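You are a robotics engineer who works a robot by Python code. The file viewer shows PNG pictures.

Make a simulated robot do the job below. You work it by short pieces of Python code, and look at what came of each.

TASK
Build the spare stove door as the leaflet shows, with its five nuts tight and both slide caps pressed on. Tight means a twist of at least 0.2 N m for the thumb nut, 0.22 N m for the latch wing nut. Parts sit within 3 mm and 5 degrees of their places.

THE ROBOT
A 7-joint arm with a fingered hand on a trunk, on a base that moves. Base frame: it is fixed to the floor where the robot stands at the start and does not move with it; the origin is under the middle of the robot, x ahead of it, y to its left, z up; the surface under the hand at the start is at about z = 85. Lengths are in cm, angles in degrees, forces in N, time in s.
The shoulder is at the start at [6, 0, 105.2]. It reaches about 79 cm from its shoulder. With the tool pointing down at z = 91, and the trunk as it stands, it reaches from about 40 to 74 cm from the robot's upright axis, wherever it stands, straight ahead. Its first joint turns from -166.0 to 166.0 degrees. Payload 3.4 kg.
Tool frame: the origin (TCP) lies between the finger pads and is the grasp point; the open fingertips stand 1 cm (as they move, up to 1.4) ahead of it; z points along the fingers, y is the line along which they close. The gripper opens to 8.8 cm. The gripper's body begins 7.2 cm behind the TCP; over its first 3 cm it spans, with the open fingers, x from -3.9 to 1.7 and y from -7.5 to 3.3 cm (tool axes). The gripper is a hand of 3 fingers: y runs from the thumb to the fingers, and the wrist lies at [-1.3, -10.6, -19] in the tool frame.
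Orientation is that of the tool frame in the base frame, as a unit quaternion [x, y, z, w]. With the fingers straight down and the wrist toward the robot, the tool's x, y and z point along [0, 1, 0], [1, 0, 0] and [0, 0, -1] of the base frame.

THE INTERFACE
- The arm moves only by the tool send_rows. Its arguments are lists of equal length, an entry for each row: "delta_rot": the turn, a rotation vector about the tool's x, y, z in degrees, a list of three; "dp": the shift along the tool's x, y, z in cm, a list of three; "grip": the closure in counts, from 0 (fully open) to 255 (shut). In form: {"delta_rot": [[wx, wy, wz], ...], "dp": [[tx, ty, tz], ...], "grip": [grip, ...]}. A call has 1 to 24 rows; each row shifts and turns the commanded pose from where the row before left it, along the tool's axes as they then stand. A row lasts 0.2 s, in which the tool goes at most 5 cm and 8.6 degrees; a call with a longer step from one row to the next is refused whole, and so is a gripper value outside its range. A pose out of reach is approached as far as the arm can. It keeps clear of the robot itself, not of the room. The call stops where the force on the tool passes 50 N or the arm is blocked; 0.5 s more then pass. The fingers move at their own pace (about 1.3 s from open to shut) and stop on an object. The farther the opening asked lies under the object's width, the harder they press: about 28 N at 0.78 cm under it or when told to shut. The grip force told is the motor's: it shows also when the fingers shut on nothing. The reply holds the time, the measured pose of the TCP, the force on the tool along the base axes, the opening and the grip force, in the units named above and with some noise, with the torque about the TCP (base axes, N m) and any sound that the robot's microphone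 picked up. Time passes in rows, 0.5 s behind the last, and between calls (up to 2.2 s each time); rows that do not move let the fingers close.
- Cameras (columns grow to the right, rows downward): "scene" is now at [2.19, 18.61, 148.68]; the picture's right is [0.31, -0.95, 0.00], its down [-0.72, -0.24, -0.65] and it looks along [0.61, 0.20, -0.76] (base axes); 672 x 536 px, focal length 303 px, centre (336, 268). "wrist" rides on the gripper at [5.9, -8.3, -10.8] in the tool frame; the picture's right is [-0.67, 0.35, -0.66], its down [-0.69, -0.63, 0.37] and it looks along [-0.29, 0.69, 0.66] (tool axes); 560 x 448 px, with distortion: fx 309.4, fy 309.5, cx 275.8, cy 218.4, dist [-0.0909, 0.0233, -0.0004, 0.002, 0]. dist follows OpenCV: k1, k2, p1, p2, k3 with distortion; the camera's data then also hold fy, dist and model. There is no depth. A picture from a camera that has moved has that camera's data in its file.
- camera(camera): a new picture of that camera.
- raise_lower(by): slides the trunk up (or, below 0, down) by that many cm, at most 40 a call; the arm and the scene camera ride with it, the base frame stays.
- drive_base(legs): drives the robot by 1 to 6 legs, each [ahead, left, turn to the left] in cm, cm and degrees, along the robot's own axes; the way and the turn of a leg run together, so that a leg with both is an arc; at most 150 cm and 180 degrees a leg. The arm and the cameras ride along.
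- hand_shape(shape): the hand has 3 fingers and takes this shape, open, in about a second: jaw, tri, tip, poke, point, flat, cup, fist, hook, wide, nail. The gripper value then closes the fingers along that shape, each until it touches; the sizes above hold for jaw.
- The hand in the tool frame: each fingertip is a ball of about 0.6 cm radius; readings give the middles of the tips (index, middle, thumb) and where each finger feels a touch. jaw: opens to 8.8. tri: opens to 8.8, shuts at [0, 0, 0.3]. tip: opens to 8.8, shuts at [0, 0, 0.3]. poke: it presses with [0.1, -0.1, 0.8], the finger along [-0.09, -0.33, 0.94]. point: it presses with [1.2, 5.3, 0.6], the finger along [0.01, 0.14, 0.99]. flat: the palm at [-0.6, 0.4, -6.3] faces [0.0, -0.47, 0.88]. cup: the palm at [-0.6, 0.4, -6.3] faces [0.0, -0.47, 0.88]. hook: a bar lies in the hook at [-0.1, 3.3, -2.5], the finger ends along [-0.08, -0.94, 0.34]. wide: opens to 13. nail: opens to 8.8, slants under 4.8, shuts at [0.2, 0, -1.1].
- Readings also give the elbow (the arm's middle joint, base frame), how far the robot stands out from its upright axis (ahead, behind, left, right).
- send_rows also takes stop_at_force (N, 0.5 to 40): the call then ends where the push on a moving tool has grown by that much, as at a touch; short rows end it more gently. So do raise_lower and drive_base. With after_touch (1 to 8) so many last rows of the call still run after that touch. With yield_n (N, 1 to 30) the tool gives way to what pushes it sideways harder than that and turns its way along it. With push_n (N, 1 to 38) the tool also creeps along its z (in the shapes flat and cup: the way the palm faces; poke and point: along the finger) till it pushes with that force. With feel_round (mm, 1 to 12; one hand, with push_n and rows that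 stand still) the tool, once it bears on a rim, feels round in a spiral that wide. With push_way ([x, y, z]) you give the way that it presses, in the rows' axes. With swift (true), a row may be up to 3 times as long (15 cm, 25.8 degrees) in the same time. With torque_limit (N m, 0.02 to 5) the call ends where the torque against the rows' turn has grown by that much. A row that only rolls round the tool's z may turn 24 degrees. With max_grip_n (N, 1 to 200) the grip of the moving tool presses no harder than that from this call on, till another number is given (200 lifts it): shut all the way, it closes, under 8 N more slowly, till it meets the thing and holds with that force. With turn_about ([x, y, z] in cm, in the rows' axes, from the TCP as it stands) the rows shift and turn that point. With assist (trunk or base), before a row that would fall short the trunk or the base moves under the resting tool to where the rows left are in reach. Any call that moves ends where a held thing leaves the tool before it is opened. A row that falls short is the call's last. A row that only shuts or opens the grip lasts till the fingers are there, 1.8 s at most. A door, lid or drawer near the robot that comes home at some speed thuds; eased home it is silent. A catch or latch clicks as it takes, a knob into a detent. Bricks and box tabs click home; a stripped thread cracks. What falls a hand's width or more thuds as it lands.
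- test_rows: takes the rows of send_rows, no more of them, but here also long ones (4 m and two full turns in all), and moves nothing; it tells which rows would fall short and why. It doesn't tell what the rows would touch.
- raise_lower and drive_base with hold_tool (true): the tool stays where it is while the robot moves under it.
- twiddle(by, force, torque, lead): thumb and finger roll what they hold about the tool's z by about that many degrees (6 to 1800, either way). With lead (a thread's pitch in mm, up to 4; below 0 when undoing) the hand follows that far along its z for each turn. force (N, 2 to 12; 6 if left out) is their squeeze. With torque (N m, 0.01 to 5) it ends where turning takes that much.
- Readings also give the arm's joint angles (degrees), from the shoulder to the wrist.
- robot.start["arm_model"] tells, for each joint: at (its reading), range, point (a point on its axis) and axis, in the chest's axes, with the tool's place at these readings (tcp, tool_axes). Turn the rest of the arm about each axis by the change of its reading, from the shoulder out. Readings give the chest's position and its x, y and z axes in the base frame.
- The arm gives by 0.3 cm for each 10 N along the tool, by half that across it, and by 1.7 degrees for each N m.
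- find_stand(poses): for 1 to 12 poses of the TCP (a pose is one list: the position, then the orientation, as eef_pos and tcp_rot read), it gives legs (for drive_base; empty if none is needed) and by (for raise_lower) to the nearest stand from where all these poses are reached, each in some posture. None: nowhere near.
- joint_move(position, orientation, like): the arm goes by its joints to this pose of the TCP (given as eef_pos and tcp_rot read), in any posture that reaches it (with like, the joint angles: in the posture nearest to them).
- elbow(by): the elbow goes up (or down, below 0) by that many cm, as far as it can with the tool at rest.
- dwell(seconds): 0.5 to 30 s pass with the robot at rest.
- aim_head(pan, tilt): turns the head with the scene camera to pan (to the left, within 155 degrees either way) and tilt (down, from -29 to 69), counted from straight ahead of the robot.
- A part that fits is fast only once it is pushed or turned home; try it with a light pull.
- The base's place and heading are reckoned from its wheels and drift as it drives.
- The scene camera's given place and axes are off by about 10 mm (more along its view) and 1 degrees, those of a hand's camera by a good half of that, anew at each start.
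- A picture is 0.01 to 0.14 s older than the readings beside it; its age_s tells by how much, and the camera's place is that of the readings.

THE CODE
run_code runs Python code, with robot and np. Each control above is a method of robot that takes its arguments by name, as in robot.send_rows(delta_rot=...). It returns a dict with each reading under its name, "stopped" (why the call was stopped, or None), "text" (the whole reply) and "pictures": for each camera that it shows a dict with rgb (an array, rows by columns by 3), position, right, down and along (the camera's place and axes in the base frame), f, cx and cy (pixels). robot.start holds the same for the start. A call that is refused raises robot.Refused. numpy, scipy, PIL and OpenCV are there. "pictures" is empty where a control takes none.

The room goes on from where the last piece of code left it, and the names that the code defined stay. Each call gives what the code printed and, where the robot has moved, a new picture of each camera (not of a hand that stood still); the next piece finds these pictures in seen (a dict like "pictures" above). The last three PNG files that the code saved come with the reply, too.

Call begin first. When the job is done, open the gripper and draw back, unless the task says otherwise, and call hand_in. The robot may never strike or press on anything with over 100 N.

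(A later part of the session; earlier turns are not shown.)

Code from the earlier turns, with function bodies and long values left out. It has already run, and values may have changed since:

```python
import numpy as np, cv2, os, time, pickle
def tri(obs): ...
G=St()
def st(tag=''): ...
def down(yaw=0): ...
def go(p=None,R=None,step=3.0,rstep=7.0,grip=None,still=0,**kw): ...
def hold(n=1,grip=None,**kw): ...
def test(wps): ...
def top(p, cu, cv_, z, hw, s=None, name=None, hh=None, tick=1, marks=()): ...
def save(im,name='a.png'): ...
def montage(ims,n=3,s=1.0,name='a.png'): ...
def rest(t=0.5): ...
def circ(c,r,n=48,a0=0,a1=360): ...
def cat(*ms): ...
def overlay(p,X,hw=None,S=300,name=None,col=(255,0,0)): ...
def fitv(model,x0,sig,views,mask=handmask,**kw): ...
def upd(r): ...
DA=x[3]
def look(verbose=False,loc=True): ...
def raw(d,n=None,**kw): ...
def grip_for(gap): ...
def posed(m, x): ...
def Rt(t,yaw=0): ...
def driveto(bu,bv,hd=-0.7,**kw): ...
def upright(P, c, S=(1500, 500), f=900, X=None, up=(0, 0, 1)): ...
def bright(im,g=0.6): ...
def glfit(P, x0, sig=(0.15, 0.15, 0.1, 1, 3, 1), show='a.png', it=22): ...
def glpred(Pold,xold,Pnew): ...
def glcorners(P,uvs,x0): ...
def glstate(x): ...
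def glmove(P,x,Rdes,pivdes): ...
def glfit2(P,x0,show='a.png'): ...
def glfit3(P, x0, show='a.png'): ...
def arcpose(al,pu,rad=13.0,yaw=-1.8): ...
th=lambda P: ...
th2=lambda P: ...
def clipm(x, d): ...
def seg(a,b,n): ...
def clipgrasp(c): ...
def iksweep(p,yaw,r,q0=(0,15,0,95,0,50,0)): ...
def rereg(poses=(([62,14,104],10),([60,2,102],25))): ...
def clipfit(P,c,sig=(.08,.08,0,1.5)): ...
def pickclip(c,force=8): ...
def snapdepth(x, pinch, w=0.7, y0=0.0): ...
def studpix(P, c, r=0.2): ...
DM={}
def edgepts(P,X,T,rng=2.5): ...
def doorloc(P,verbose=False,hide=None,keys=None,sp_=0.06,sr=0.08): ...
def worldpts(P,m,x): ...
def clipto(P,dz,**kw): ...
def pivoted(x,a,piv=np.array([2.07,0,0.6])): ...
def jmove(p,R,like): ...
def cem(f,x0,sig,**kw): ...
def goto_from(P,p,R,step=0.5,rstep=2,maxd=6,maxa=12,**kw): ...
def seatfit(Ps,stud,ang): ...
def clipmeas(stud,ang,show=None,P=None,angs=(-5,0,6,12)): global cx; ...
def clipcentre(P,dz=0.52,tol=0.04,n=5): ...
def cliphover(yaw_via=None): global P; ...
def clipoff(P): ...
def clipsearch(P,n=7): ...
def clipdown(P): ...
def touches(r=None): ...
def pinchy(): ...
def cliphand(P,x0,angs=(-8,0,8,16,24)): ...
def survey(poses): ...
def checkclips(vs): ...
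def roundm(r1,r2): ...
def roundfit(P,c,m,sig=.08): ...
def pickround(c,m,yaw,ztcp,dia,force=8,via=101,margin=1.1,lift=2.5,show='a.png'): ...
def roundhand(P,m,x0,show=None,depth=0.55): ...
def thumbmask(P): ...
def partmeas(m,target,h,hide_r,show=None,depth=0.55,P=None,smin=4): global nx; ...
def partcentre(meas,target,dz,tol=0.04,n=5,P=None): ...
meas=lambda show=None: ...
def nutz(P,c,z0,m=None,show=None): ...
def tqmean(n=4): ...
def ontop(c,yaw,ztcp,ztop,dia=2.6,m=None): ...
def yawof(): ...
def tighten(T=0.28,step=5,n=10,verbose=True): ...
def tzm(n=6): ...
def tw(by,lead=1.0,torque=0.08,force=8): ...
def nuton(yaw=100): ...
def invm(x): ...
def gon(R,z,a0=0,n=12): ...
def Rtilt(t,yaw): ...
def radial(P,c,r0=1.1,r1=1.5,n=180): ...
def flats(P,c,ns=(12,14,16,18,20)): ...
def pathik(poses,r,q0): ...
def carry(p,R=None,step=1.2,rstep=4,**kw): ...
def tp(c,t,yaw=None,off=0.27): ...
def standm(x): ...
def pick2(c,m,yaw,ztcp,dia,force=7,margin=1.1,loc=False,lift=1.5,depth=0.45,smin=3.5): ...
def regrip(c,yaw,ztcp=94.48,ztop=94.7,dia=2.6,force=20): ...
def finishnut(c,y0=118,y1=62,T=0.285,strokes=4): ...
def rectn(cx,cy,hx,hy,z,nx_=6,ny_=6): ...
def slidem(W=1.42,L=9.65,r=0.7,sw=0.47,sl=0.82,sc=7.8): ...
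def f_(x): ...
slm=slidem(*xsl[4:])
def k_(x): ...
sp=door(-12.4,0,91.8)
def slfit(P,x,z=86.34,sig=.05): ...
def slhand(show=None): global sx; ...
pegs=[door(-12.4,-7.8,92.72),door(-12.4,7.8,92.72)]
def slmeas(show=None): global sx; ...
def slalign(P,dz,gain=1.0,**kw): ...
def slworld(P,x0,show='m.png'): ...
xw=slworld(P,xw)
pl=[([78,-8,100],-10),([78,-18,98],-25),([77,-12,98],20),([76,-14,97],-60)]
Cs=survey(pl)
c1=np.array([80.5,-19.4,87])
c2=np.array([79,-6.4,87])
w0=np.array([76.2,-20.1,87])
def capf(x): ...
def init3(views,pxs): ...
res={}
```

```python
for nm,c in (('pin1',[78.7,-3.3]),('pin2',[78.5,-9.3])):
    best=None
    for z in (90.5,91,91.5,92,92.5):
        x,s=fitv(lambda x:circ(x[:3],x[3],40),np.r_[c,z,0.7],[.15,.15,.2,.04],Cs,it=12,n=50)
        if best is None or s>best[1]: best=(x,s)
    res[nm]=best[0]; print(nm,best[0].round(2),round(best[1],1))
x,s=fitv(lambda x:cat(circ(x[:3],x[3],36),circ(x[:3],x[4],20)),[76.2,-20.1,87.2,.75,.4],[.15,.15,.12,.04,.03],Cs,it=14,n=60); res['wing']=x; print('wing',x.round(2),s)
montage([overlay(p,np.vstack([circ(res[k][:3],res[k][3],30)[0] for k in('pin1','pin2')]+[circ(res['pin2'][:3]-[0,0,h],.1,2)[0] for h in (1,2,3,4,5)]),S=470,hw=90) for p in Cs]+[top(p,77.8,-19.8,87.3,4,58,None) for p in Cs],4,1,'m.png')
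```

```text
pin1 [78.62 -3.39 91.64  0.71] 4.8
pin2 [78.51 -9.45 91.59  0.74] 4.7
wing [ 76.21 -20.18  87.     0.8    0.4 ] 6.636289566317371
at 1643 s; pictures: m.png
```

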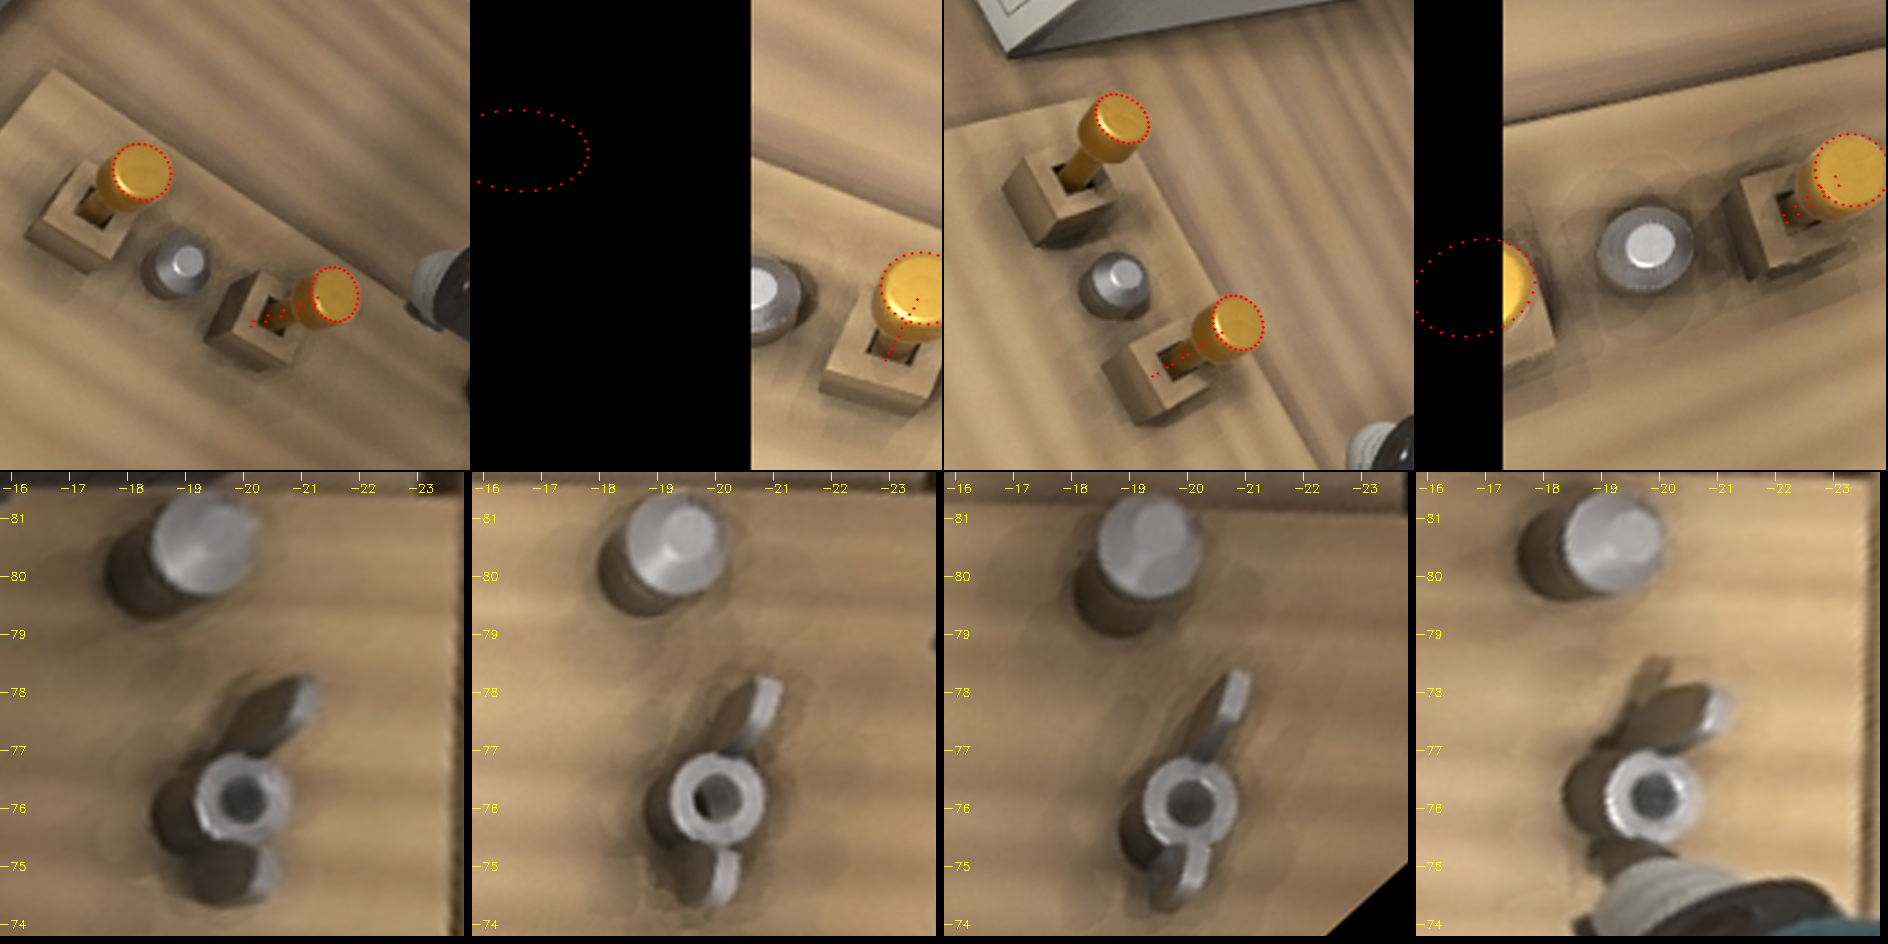

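```python
capm=cat(circ([0,0,0],0.88,40),circ([0,0,0.37],0.455,24))
c=np.r_[res['cap1'][:2],87.13]
print(test([(c+[0,0,5],down(-50)),(c+[0,0,-.2],down(-50))]))
P,nx=pick2(c,capm,-50,86.98,1.8,force=5,margin=0.9,loc=True,depth=0.45,smin=3)
```

```text
every row is in reach
fingertips at the last pose, as now bent (base frame): [[84.0, 11.1, 86.6], [81.5, 11.6, 90.9], [80.3, 13.1, 86.7]]
part [ 80.587 -19.403  87.13 ] 4.8 [  8.2  62.7 -34.1  46.6  15.9  42.7  24.3]
part [ 80.615 -19.328  87.13 ] 4.9
 p [ 80.52 -19.32  87.01] yaw -49.9 tilt 0.1 F [ 0.5 -0.2 -0.1] T [ 0.03 -0.04 -0.01] gap 2.82 gf 0.1 stop: None 
err [-0.046 -0.002 -0.03 ] 6.5
 p [ 80.53 -19.34  87.02] yaw -49.9 tilt 0.2 F [ 0.3 -0.   0.3] T [-0.01  0.    0.  ] gap 1.48 gf 4.8 stop: None mean force: [-0.06, 0.0, -0.02] | touch: [[0.09, 0.76, 0.23], -, [0.0, -1.01, 0.2]]
 p [ 80.58 -19.49  88.49] yaw -49.9 tilt 0.2 F [ 0.2 -0.1  0.3] T [0.02 0.   0.  ] gap 1.44 gf 4.6 stop: None mean force: [0.23, -0.07, 0.03] | touch: [[0.14, 0.79, 0.21], -, [-0.06, -1.0, 0.26]]
in hand [-0.104 -0.028  0.235 -2.07  -1.158 -0.   ] 4.1
at 1657 s; pictures: scene, wrist, a.png
```

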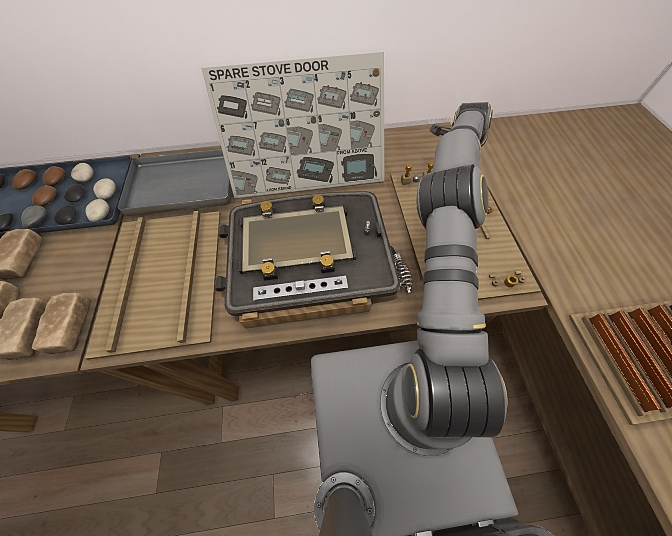

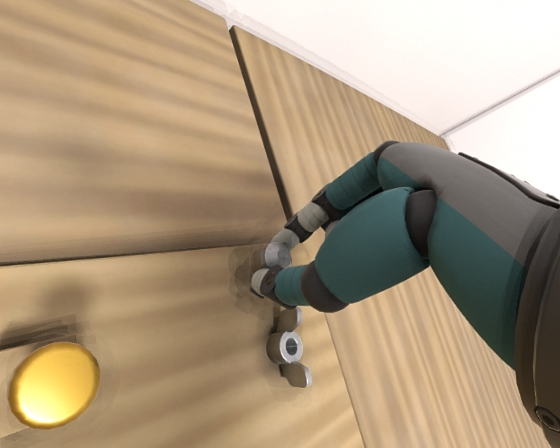

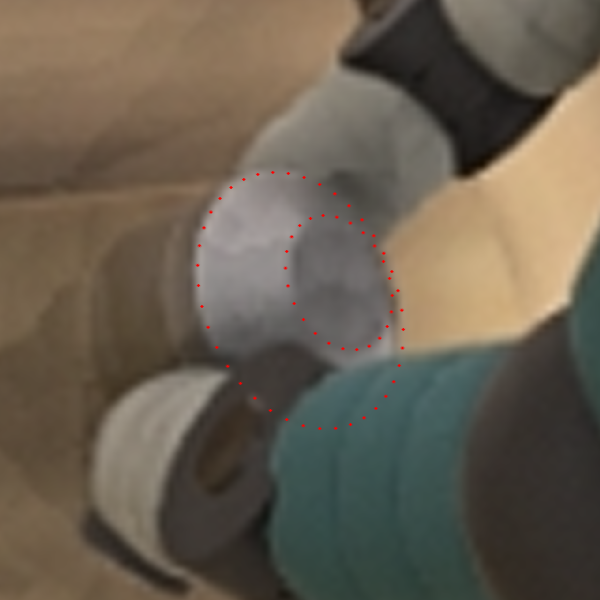

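```python
a_=np.radians(60); caph=cat(capm,circ([0,0,-1.13],0.89,16,60,140),seg([0.89*np.cos(a_),0.89*np.sin(a_),-1.05],[0.89*np.cos(a_),0.89*np.sin(a_),-0.1],8))
carry([80.5,-19.4,90.8],down(-50),step=0.8); carry([71,-16,90.8],down(-10)); carry([63,-8,90.8],down(50))
driveto(5,9.6); st(); assert touches()[2] is not None
carry([50,-3,95.5],down(80)); carry([47.2,10,95.6],down(100))
peg=pegs[0]; carry(peg+[0,0,2.8],down(108)); print(G.q)
DM.pop('pegs',None)
cmeas=lambda show=None: partmeas(caph,peg,1.13,1.0,show,depth=0.45,smin=2.5)
P=cmeas('m.png')
```

```text
base [ 4.974  9.515 -0.696] None touch: [[0.04, 0.93, 0.17], -, [0.08, -0.89, 0.08]]
 p [51.59 -8.19 90.82] yaw 49.8 tilt 0.2 F [ 0.2 -0.4  0.3] T [-0.01  0.01  0.  ] gap 1.55 gf 4.9 stop: None touch: [[0.04, 0.93, 0.17], -, [0.08, -0.89, 0.08]]
[  35.6   28.4   46.8  100.7   17.3   66.7 -107.5]
hand [-0.04  0.03  0.31 -0.71 -1.19 -0.  ] 5.4 | bottom-target [ 0.04 -0.3   2.02] tilt [-0.2 -0.9] F [-0.4 -0.  -0.1] T [-0.01 -0.02  0.03] loc [-0.04 -0.13 -0.06]
at 1674 s; pictures: scene, wrist, m.png
```

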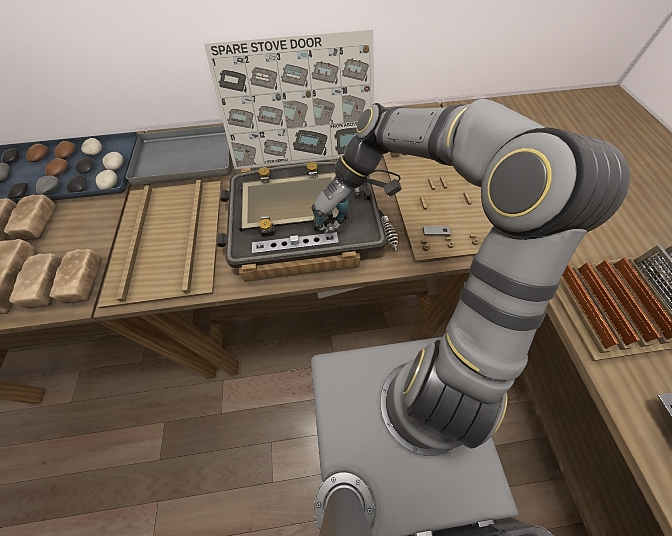

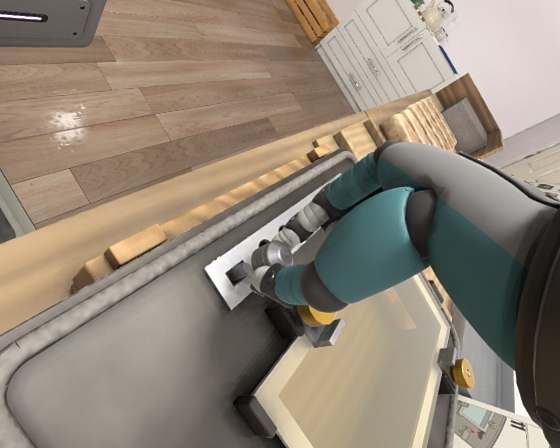

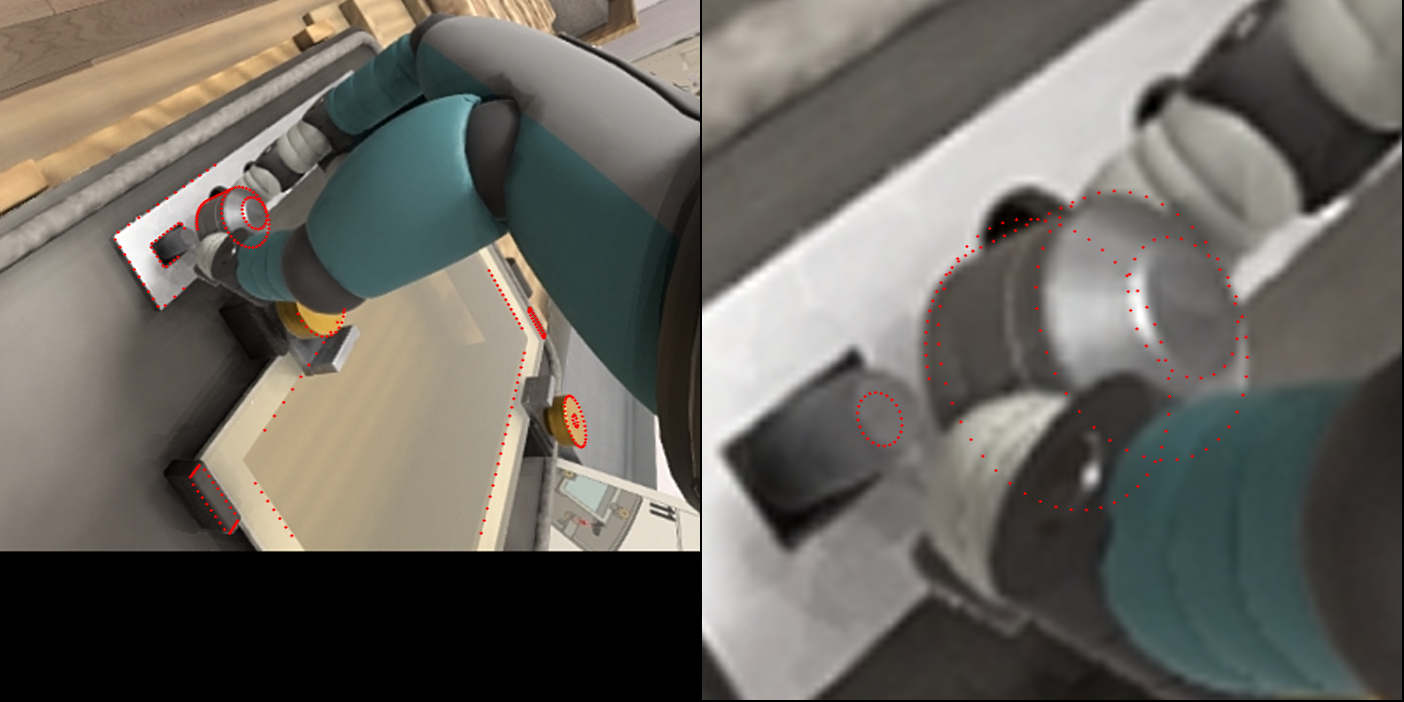

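```python
P=partcentre(cmeas,peg,0.25,tol=0.05,P=P)
raw([0,0,-0.7],n=7,stop_at_force=2.0); st(); P=cmeas('m.png')
```

```text
hand [ 0.   -0.05  0.36  0.6   3.09 -0.  ] 5.3 | bottom-target [0.1  0.1  0.25] tilt [-0.3  3.5] F [0.3 0.1 0.1] T [-0.01 -0.03  0.02] loc [-0.06 -0.12  0.06]
hand [-0.01 -0.01  0.37  2.06  2.94 -0.  ] 6.1 | bottom-target [-0.11 -0.08  0.24] tilt [1.2 3.8] F [ 0.2  0.  -0.2] T [0.03 0.01 0.04] loc [-0.05 -0.13  0.01]
hand [-0.01 -0.    0.37  1.99  2.79 -0.  ] 6.0 | bottom-target [-0.02  0.04  0.23] tilt [1.2 3.7] F [ 0.1 -0.  -0.1] T [-0.01 -0.02  0.  ] loc [-0.04 -0.14 -0.03]
 p [47.17 20.66 92.9 ] yaw 107.7 tilt 0.4 F [ 0.4  0.2 -0.4] T [ 0.02  0.03 -0.01] gap 1.24 gf 4.7 stop: None touch: [[0.06, 0.78, 0.27], -, [-0.04, -0.84, 0.09]]
hand [ 0.02  0.07  0.36 -0.38  6.07 -0.  ] 5.3 | bottom-target [-0.06  0.04 -0.52] tilt [-2.1  6. ] F [-0.3 -0.2 -0.2] T [-0.02 -0.05  0.  ] loc [-0.03 -0.11 -0.02]
at 1680 s; pictures: scene, wrist, m.png
```

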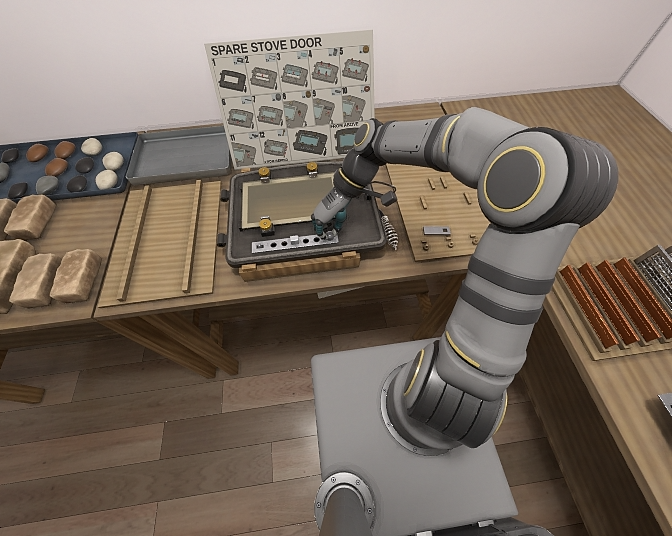

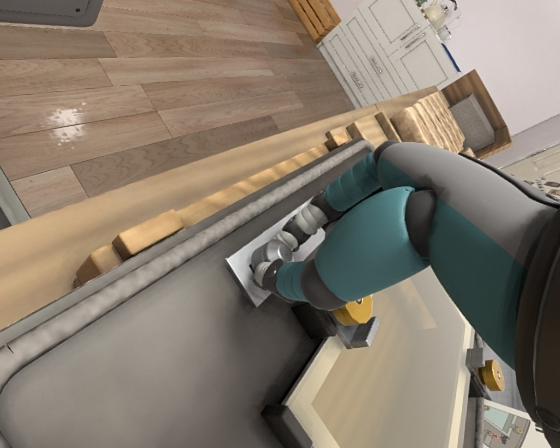

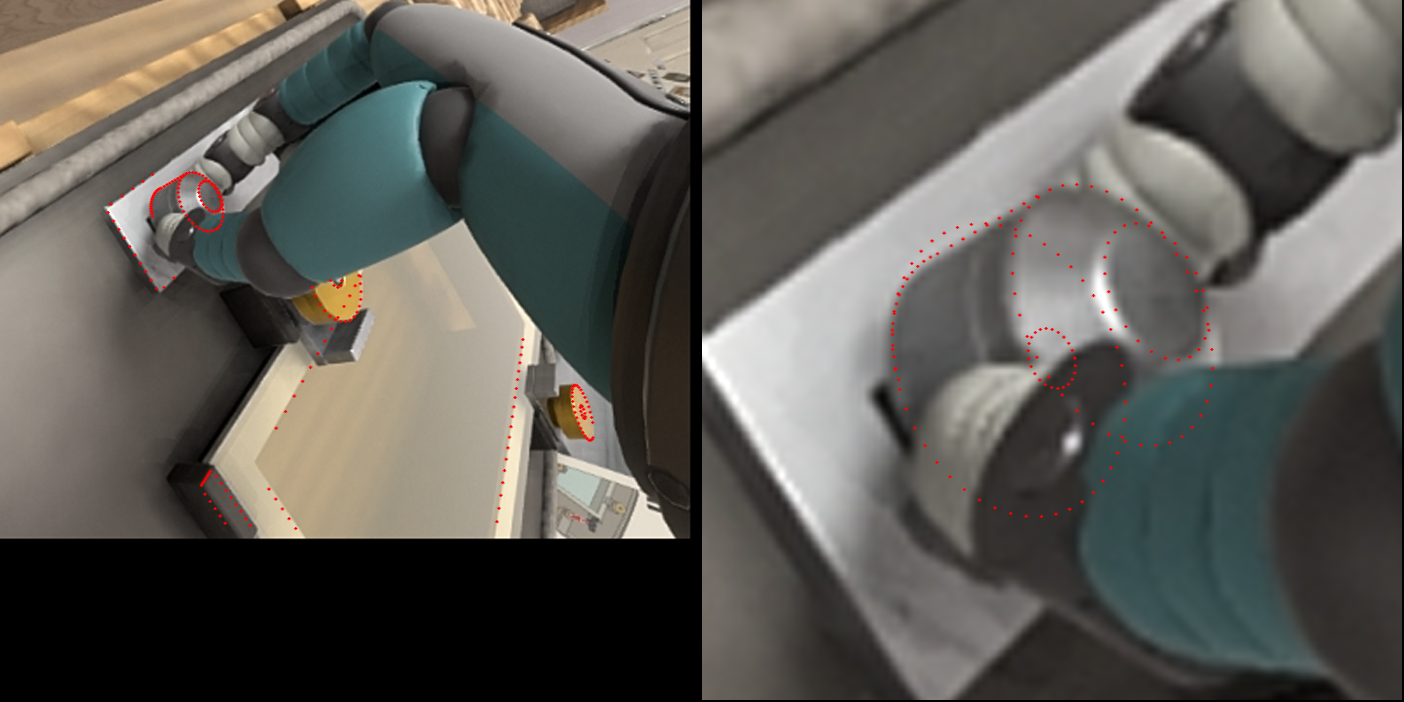

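```python
hold(2,grip=grip_for(2.7)); st(); print(G.r.get('heard')); raw([0,0,2.5],n=4)
def capworld(views,c,z0=93.1,show='m.png'):
    for P in views: doorloc(P,hide=np.vstack([circ(np.r_[c[:2],93.5],1.1)[0],circ(np.r_[c[:2],91.9],1.1)[0]]))
    best=None
    for z in (z0-0.25,z0,z0+0.25):
        x,s=fitv(lambda x:posed(capm,np.r_[x,0]),np.r_[c[:2],z,0,0],[.03,.03,.1,2,2],views,it=10,n=50)
        if best is None or s>best[1]: best=(x,s)
    x,s=best; print('cap: xy-peg',(x[:2]-c[:2]).round(2),'shoulder z %.2f bottom %.2f'%(x[2],x[2]-1.13),'tilt',x[3:].round(1),'score %.1f'%s)
    if show: montage([overlay(P,np.vstack([posed(capm,np.r_[x,0])[0],circ(np.r_[c[:2],91.86],0.9,24)[0]]),S=600,hw=40) for P in views],len(views),1,show)
    return x
rest(); Pa=look(loc=False); go(peg+[2,-1,4.5],down(40)); rest(); Pb=look(loc=False)
xc=capworld([Pa,Pb],peg,93.3)
```

```text
p [47.15 20.67 92.9 ] yaw 107.7 tilt 0.3 F [-0.2 -0.4  0.7] T [ 0.    0.   -0.02] gap 2.85 gf 0.1 stop: None mean force: [-0.05, 0.12, -0.19]
None
cap: xy-peg [-0.03  0.04] shoulder z 93.09 bottom 91.96 tilt [ 0.7 -2.9] score 5.9
at 1687 s; pictures: scene, wrist, m.png
```

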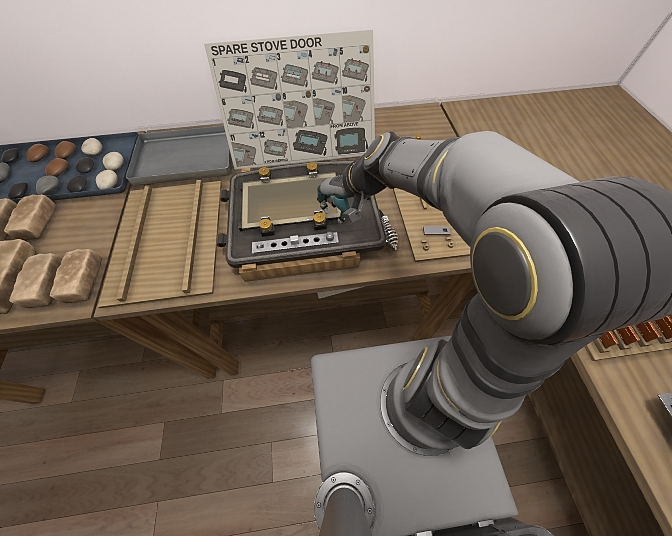

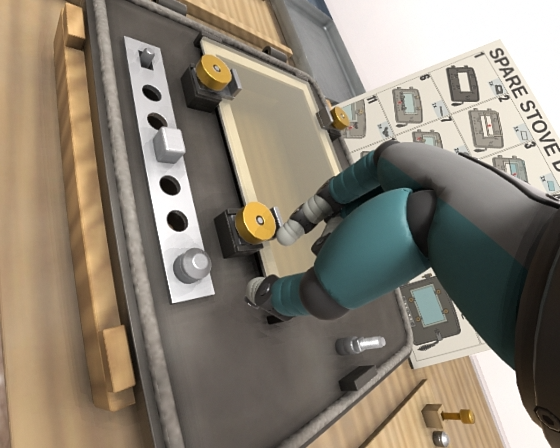

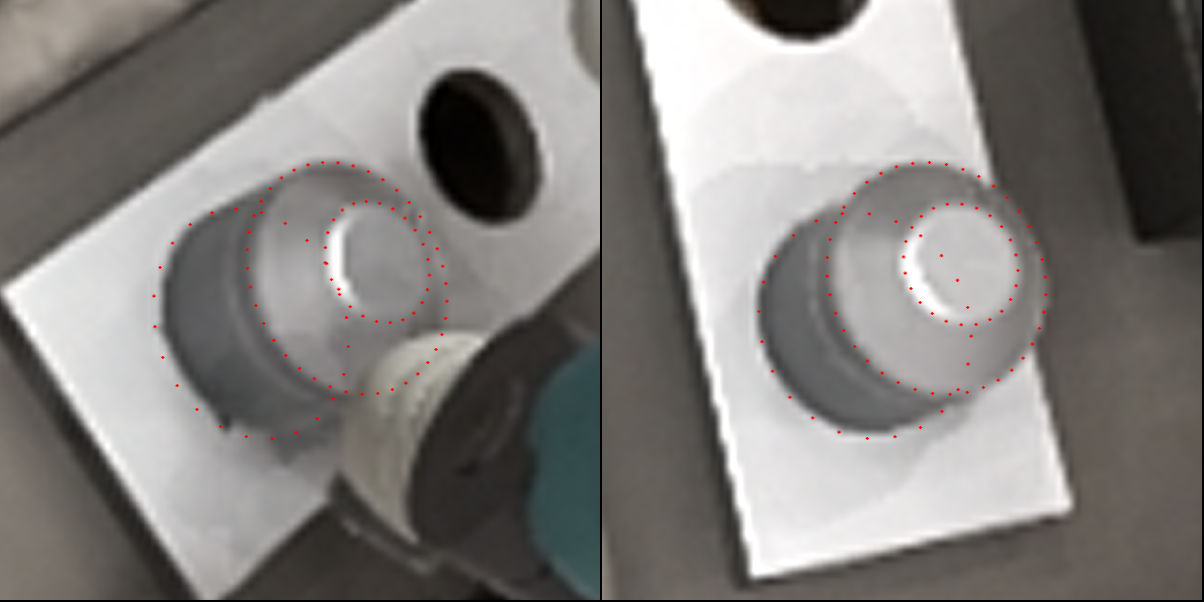

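```python
raw([0,0,2],n=1); upd(robot.hand_shape(shape='poke')); G.grip=0; st(); print(G.tips)
def presscap(peg,yaw=100,F=30):
    R=down(yaw); tipc=G.tips[0].copy(); print('tip',tipc)
    p=np.r_[peg[:2],93.46+0.6]-R@tipc
    go(p+[0,0,2],R,step=2); rest(); P=look(loc=False); doorloc(P)
    goto_from(P,p+[0,0,0.5],R,stop_at_force=3); rest(); P=look(loc=False); doorloc(P); tipc=G.tips[0]; e=np.r_[peg[:2],0]-(P['tp']+P['tR']@tipc); print('tip err',e[:2].round(2))
    assert np.abs(e[:2]).max()<0.4
    raw([e[0],e[1],0],n=1); raw([0,0,-1.0],n=10,stop_at_force=2); rest(); st()
    return P
P=presscap(peg); P=look(loc=False); save(overlay(P,circ(np.r_[peg[:2],93.46],0.45,24)[0],S=700,hw=70),'m.png')
```

```text
p [48.96 19.16 99.13] yaw 40.0 tilt 0.4 F [ 1.4  0.7 -0.4] T [0.01 0.01 0.02] gap 0.0 gf 0.0 stop: None 
[[ 0.08  0.52  0.38]
 [-0.82 -0.27 -3.47]
 [ 0.94 -0.03 -3.16]]
tip [0.08 0.52 0.38]
tip err [0.02 0.43]
Traceback (most recent call last):
  File "code173", line 10, in <module>
    P=presscap(peg); P=look(loc=False); save(overlay(P,circ(np.r_[peg[:2],93.46],0.45,24)[0],S=700,hw=70),'m.png')
  File "code173", line 7, in presscap
    assert np.abs(e[:2]).max()<0.4
           ^^^^^^^^^^^^^^^^^^^^^^^
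AssertionError
at 1694 s; pictures: scene, wrist
```

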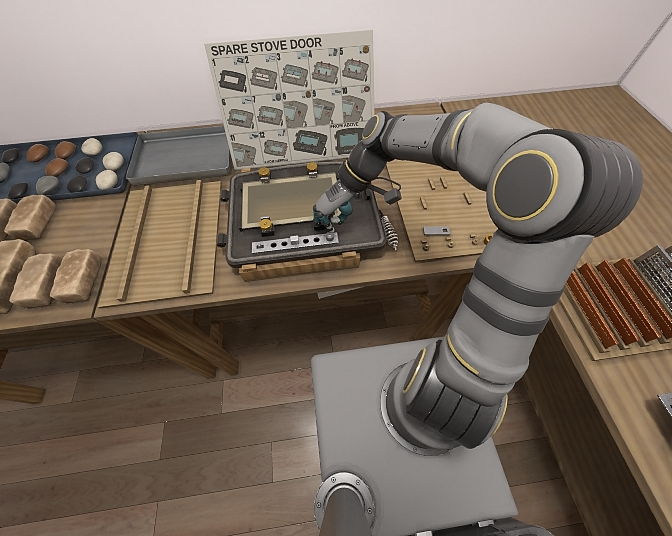

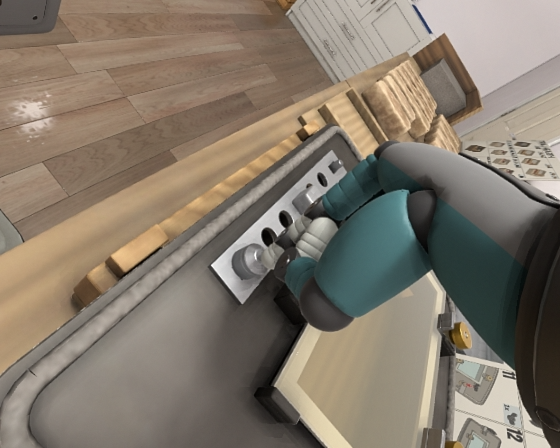

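```python
def tipmean(n=4):
    T=[]
    for i in range(n): rest(); T.append(G.tips.copy())
    return np.mean(T,0)
def presscap(peg,yaw=100):
    R=down(yaw); tipc=tipmean()[0]; print('tip',tipc)
    p=np.r_[peg[:2],93.46+0.6]-R@tipc
    go(p+[0,0,1.5],R,step=2); rest(); P=look(loc=False); doorloc(P)
    goto_from(P,p+[0,0,0.5],R,stop_at_force=3); rest(); P=look(loc=False); doorloc(P); e=np.r_[peg[:2],0]-(P['tp']+P['tR']@tipc); print('tip err',e[:2].round(2))
    assert np.abs(e[:2]).max()<0.4
    raw([e[0],e[1],0],n=1); raw([0,0,-1.0],n=10,stop_at_force=2); rest(); st()
    return P
P=presscap(peg); P=look(loc=False); save(overlay(P,circ(np.r_[peg[:2],93.46],0.45,24)[0],S=700,hw=70),'m.png')
```

```text
tip [0.21 0.05 0.3 ]
tip err [ 0.1  -0.07]
 p [47.48 20.46 94.38] yaw 99.8 tilt 0.5 F [-0.5  0.9  1.1] T [-0.05 -0.01 -0.03] gap 0.0 gf 0.1 stop: None mean force: [0.46, -0.29, 1.47] | touch: [[0.43, 0.37, 0.87], -, -]
at 1701 s; pictures: scene, wrist, m.png
```

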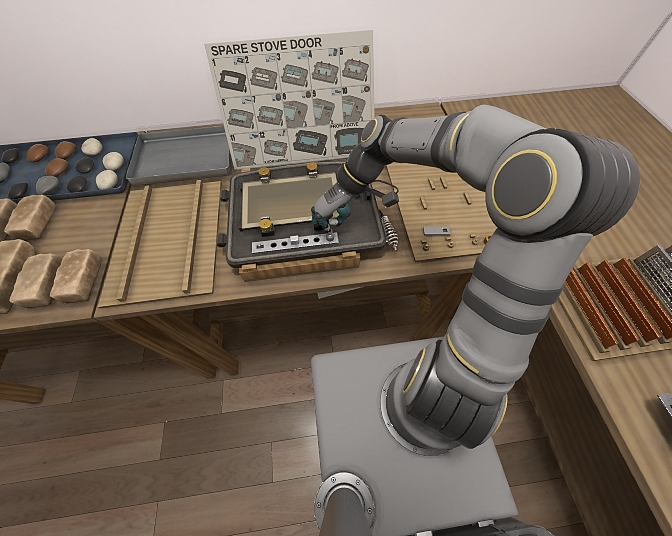

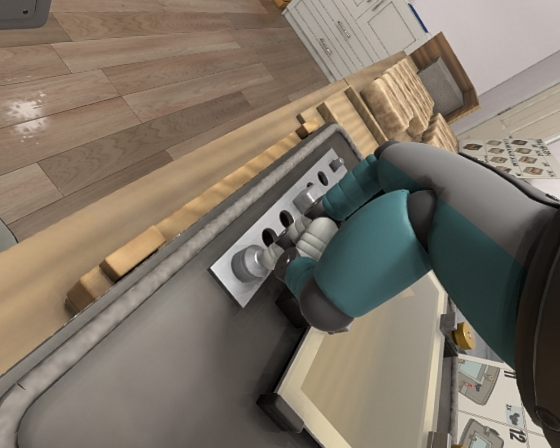

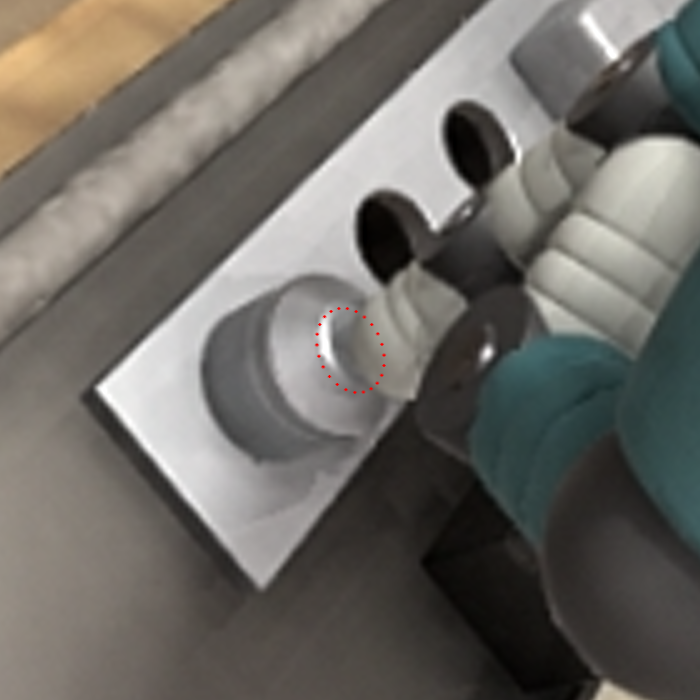

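```python
raw([0,0,0.3],n=1); raw(G.R@[-0.12,-0.2,0],n=1); raw([0,0,-0.6],n=8,stop_at_force=2); rest(); st()
def pressdown(Fmax=28,n=25):
    for k in range(n):
        raw([0,0,-0.1],n=1); h=G.r.get('heard'); f=G.f.copy()
        print('z %.2f'%G.p[2],'F',f.round(1),'tip',G.tips[0],touches()[0],h or '')
        if f[2]>Fmax or h or np.linalg.norm(f[:2])>12: break
pressdown()
```

```text
p [47.6  20.37 94.43] yaw 99.8 tilt 0.6 F [ 0.1 -0.2  0. ] T [-0.01 -0.02  0.  ] gap 0.0 gf 0.0 stop: None mean force: [0.03, -0.07, -0.14] | touch: [[0.46, 0.18, 0.88], -, -]
z 94.46 F [0.3 1.1 1. ] tip [ 0.25 -0.14  0.14] [0.5  0.2  0.87] 
z 94.45 F [-1.3 -1.1  3.1] tip [0.18 0.01 0.19] [0.44 0.19 0.85] 
z 94.45 F [-0.6  0.8  8.5] tip [0.18 0.01 0.19] [0.33 0.23 0.87] 
z 94.43 F [ 0.6  2.  10.3] tip [ 0.19 -0.1   0.26] [0.43 0.13 0.94] 
z 94.38 F [-1.3  2.5 10.7] tip [ 0.22 -0.02  0.13] [0.41 0.1  0.83] 
z 94.14 F [-0.8  4.  11.3] tip [ 0.21 -0.44  0.04] [0.49 0.04 0.73] 
z 94.13 F [ 0.5  3.6 13.6] tip [ 0.21 -0.44  0.04] [0.44 0.01 0.76] 
z 94.17 F [-0.3  2.7 17.8] tip [ 0.18 -0.31  0.1 ] [ 0.54 -0.05  0.83] 
z 94.15 F [-0.7  0.4 19.5] tip [ 0.15 -0.22  0.16] [0.53 0.08 0.84] 
z 94.20 F [-0.5 -0.5 23. ] tip [ 0.23 -0.2   0.17] [0.39 0.12 0.86] 
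z 94.28 F [ 1.2 -2.2 23.3] tip [ 0.23 -0.2   0.17] [0.39 0.17 0.81] 
z 94.27 F [ 2.1 -2.3 28.6] tip [ 0.23 -0.2   0.17] [0.42 0.16 0.85]
at 1712 s; pictures: scene, wrist
```

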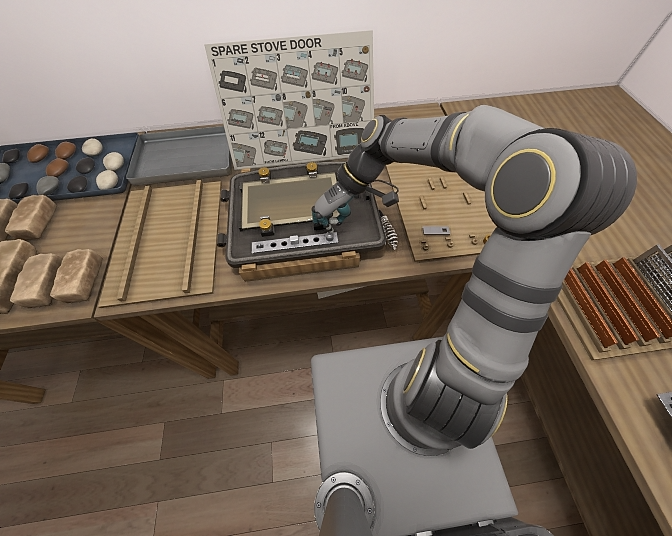

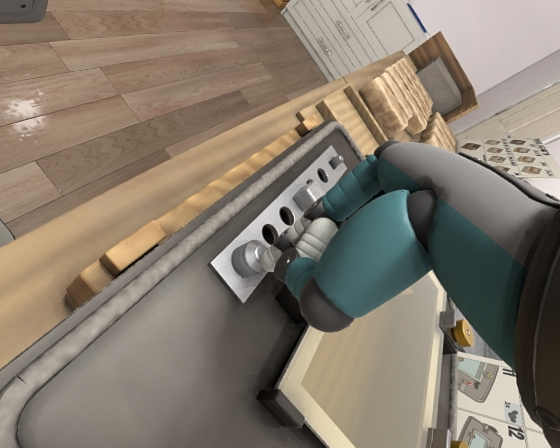

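```python
rest(1); st(); print(G.r.get('heard'))
raw([0,0,3.5],n=7); rest(); Pa=look(loc=False); go(peg+[2,-1,4.5],down(40)); rest(); Pb=look(loc=False)
xc=capworld([Pa,Pb],peg,93.0); xw=slworld(Pb,xw,None)
```

```text
p [47.54 20.4  94.31] yaw 99.5 tilt 0.8 F [ 1.6 -1.9 28.8] T [-0.02  0.12  0.  ] gap 0.0 gf 0.1 stop: None mean force: [2.17, -0.42, 29.08] | touch: [[0.4, 0.04, 0.83], -, -]
None
cap: xy-peg [-0.05  0.01] shoulder z 93.10 bottom 91.97 tilt [ 1.4 -1.7] score 6.2
slide [ 0.06  0.06 91.82] [-0.17 -0.17 -0.05] 9.0
at 1718 s; pictures: scene, wrist, m.png
```

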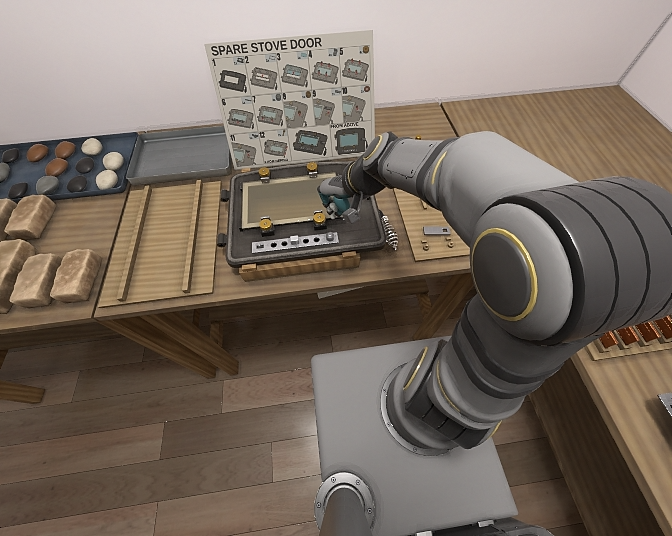

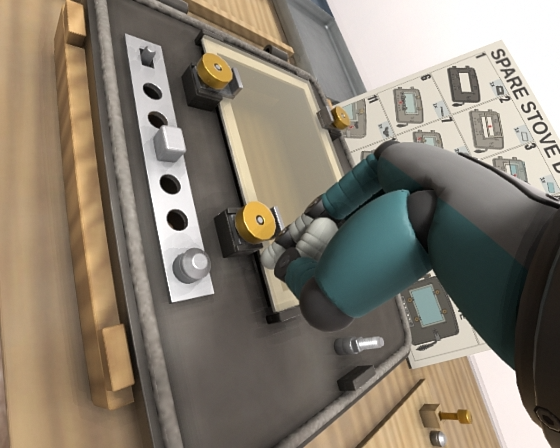

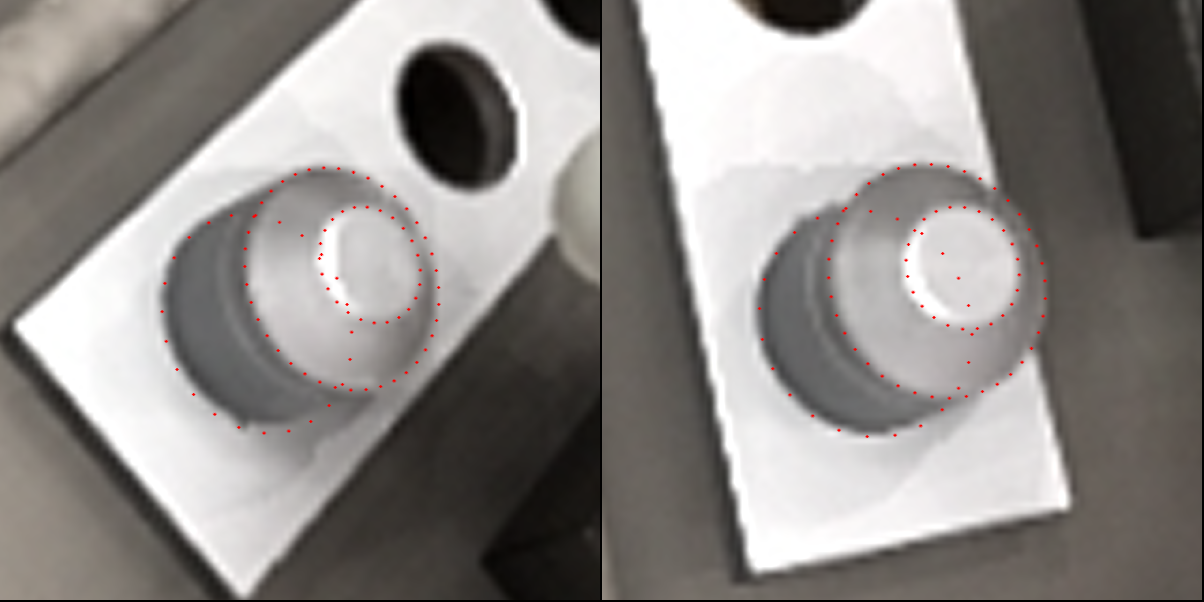

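```python
upd(robot.hand_shape(shape='tip')); hold(2,grip=grip_for(2.7))
def pullcap(peg,yaw=108,ztcp=92.98):
    R=down(yaw); go(np.r_[peg[:2],ztcp+3.5],R,step=2); go(np.r_[peg[:2],ztcp+1.7],R,step=1,stop_at_force=3); rest(); P=look(loc=False); doorloc(P)
    goto_from(P,np.r_[peg[:2],ztcp],R,stop_at_force=2); rest(); P=look(loc=False); doorloc(P); e=np.r_[peg[:2],ztcp]-P['tp']; print(e.round(2)); assert np.abs(e).max()<0.4
    if np.abs(e).max()>0.08: raw(e,n=1)
    hold(1,grip=grip_for(2.15),max_grip_n=6); hold(2,grip=255,max_grip_n=6); rest(); st()
    for k in range(4):
        raw([0,0,0.08],n=1); rest(); print('z %.2f'%G.p[2],G.fm.round(1),G.gap)
        if G.fm[2]<-2.5: break
    P=look(loc=False); return P
P=pullcap(peg); capworld([P],peg,93.2)
```

```text
[-0.   -0.01  0.01]
 p [47.21 20.57 92.83] yaw 108.4 tilt 0.3 F [0.4 1.2 0. ] T [-0.01  0.    0.02] gap 1.16 gf 6.1 stop: None mean force: [-0.17, 1.13, 0.18] | touch: [[-0.01, 0.98, 0.28], -, [0.12, -0.88, 0.07]]
z 92.98 [ 0.6 -0.4 -2. ] 1.15
z 93.01 [ 0.2  0.7 -3. ] 1.1
cap: xy-peg [0.08 0.01] shoulder z 93.00 bottom 91.87 tilt [-3.8  3.3] score 7.5
at 1732 s; pictures: scene, wrist, m.png
```

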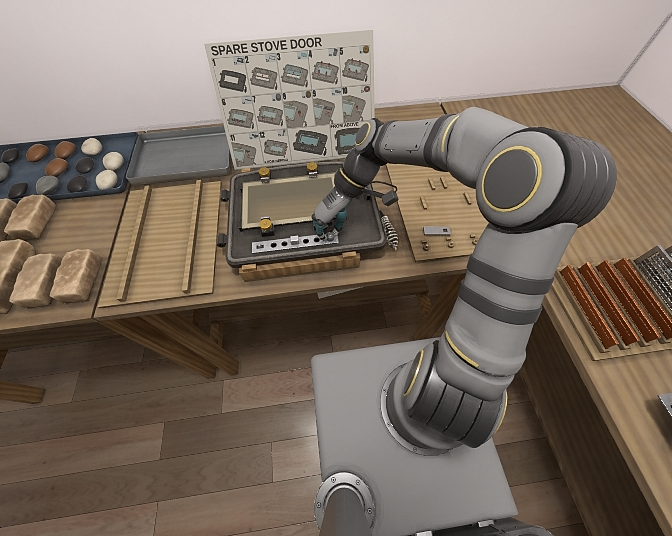

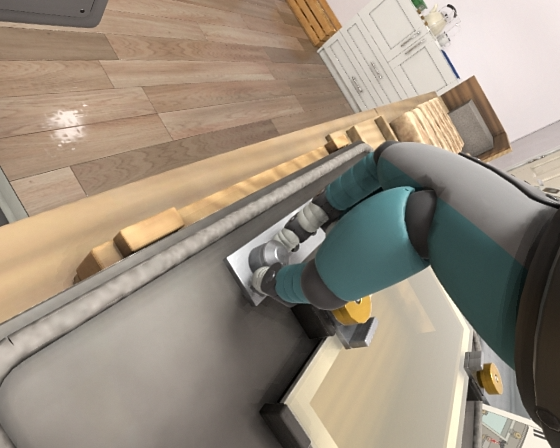

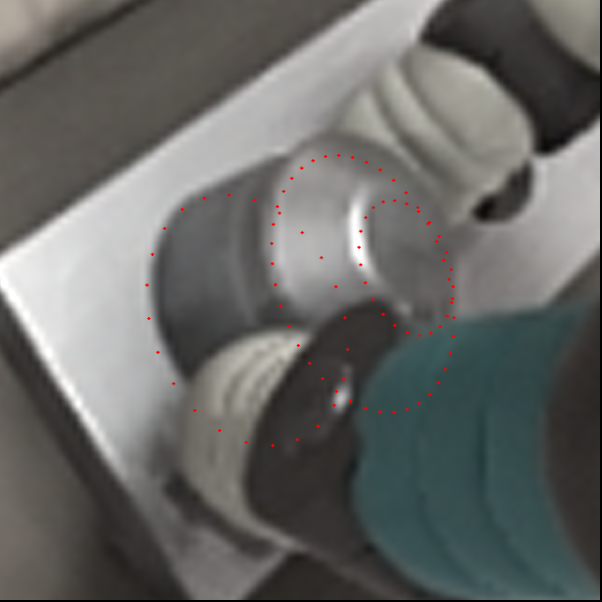

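```python
raw([0,0,-0.1],n=1); hold(2,grip=grip_for(2.7)); raw([0,0,5],n=4)
go([54,8,103],down(30),step=4); driveto(16,9.6); vs=rereg()
c=np.r_[res['cap2'][:2],87.13]; R=down(-2)
hold(1,grip=grip_for(2.6))
go([c[0]-3,c[1],99],R,step=4); go([c[0],c[1]+0.0,96],R); rest(); P=look(); c,s=roundfit(P,c,capm); print(c,s,G.q)
go([c[0],c[1],92],R,step=1,stop_at_force=2); rest(); P=look(); c,s=roundfit(P,c,capm,.05); print(c,s); st()
```

```text
base [16.624  9.354 -0.596] None 
register [ 0.028 -0.17  -0.014  0.03 ] n [282, 267] median px 0.22
[78.918 -6.477 87.13 ] 4.429954365711755 [ 23.2  38.2   6.   74.   13.6  33.2 -27.6]
[78.933 -6.505 87.13 ] 4.472416495524948
 p [78.93 -6.39 92.12] yaw -2.2 tilt 0.2 F [-0.  -0.6 -1.3] T [ 0.03 -0.01  0.01] gap 2.59 gf 0.0 stop: None mean force: [0.22, 0.05, 0.19]
at 1752 s; pictures: scene, wrist
```

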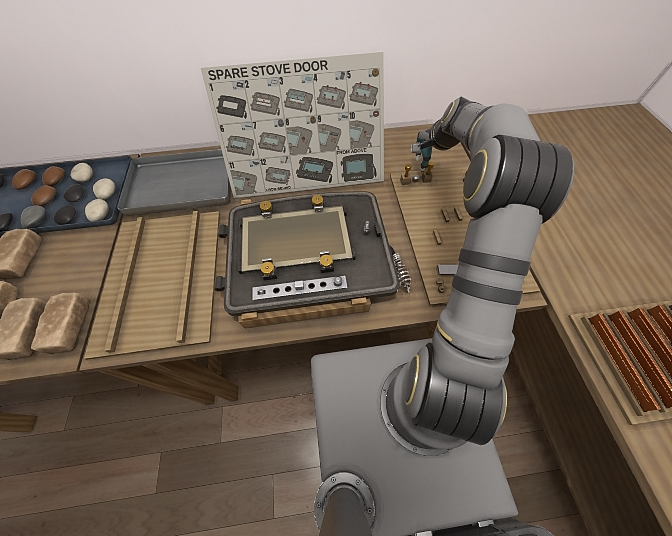

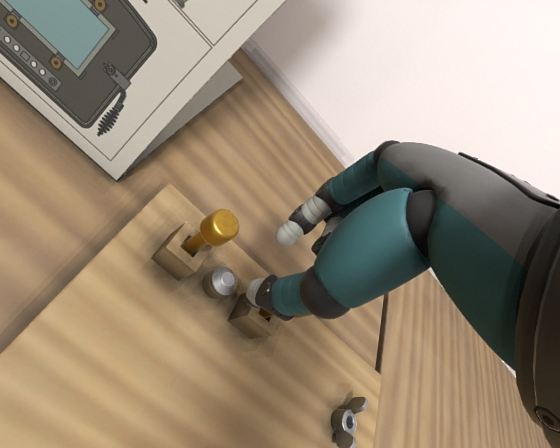

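```python
goto_from(P,np.r_[c[:2],88.7],R,step=0.5,stop_at_force=1.5); assert not G.r['stopped'],G.r['stopped']
rest(); st(); P=look(); c,s=roundfit(P,c,capm,.05); print(c,s)
goto_from(P,np.r_[c[:2],86.96],R,step=0.3,stop_at_force=1.5); st(); assert not G.r['stopped'] or G.p[2]<87.1
rest(); P=look(); c2,s=roundfit(P,c,capm,.04); e=np.r_[c2[:2] if s>4 else c[:2],86.96]-P['tp']; print('err',e,round(s,1)); assert np.abs(e).max()<0.4
if np.abs(e).max()>0.08: raw(e,n=1)
hold(1,grip=grip_for(2.15),max_grip_n=5); hold(2,grip=255,max_grip_n=5); st()
raw([0,0,1.5],n=6); rest(); st(); P=look(loc=False)
nx,s=roundhand(P,caph,[0,0,0.2,0,0,0],show='a.png',depth=0.45); print(nx,s)
```

```text
p [78.94 -6.59 88.75] yaw -1.8 tilt 0.1 F [-0.1 -0.9 -0.7] T [-0.02 -0.03  0.03] gap 2.59 gf 0.1 stop: None mean force: [0.45, 0.02, 0.02]
[78.927 -6.526 87.13 ] 4.868418685377899
 p [79.01 -6.44 86.9 ] yaw -1.9 tilt 0.2 F [ 0.6 -0.9  0.3] T [0.01 0.01 0.02] gap 2.58 gf 0.0 stop: None touch: [-, -, [0.32, -2.31, 1.0]]
err [-0.111 -0.001  0.041] 6.8
 p [78.93 -6.51 87.02] yaw -2.4 tilt 0.2 F [-0.6  0.5 -0.9] T [ 0.02 -0.04  0.03] gap 1.48 gf 4.8 stop: None mean force: [-0.02, -0.02, -0.07] | touch: [[0.11, 0.91, 0.24], -, [0.03, -0.8, 0.07]]
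 p [78.92 -6.56 88.41] yaw -2.4 tilt 0.2 F [ 1.1  0.2 -0.6] T [-0.03 -0.02 -0.01] gap 1.71 gf 4.7 stop: None mean force: [-0.32, 0.38, -0.05] | touch: [[0.12, 0.88, 0.22], -, [0.11, -0.79, 0.13]]
[ 0.071  0.059  0.255  1.559  2.389 -0.   ] 3.707160779561908
at 1762 s; pictures: scene, wrist, a.png
```

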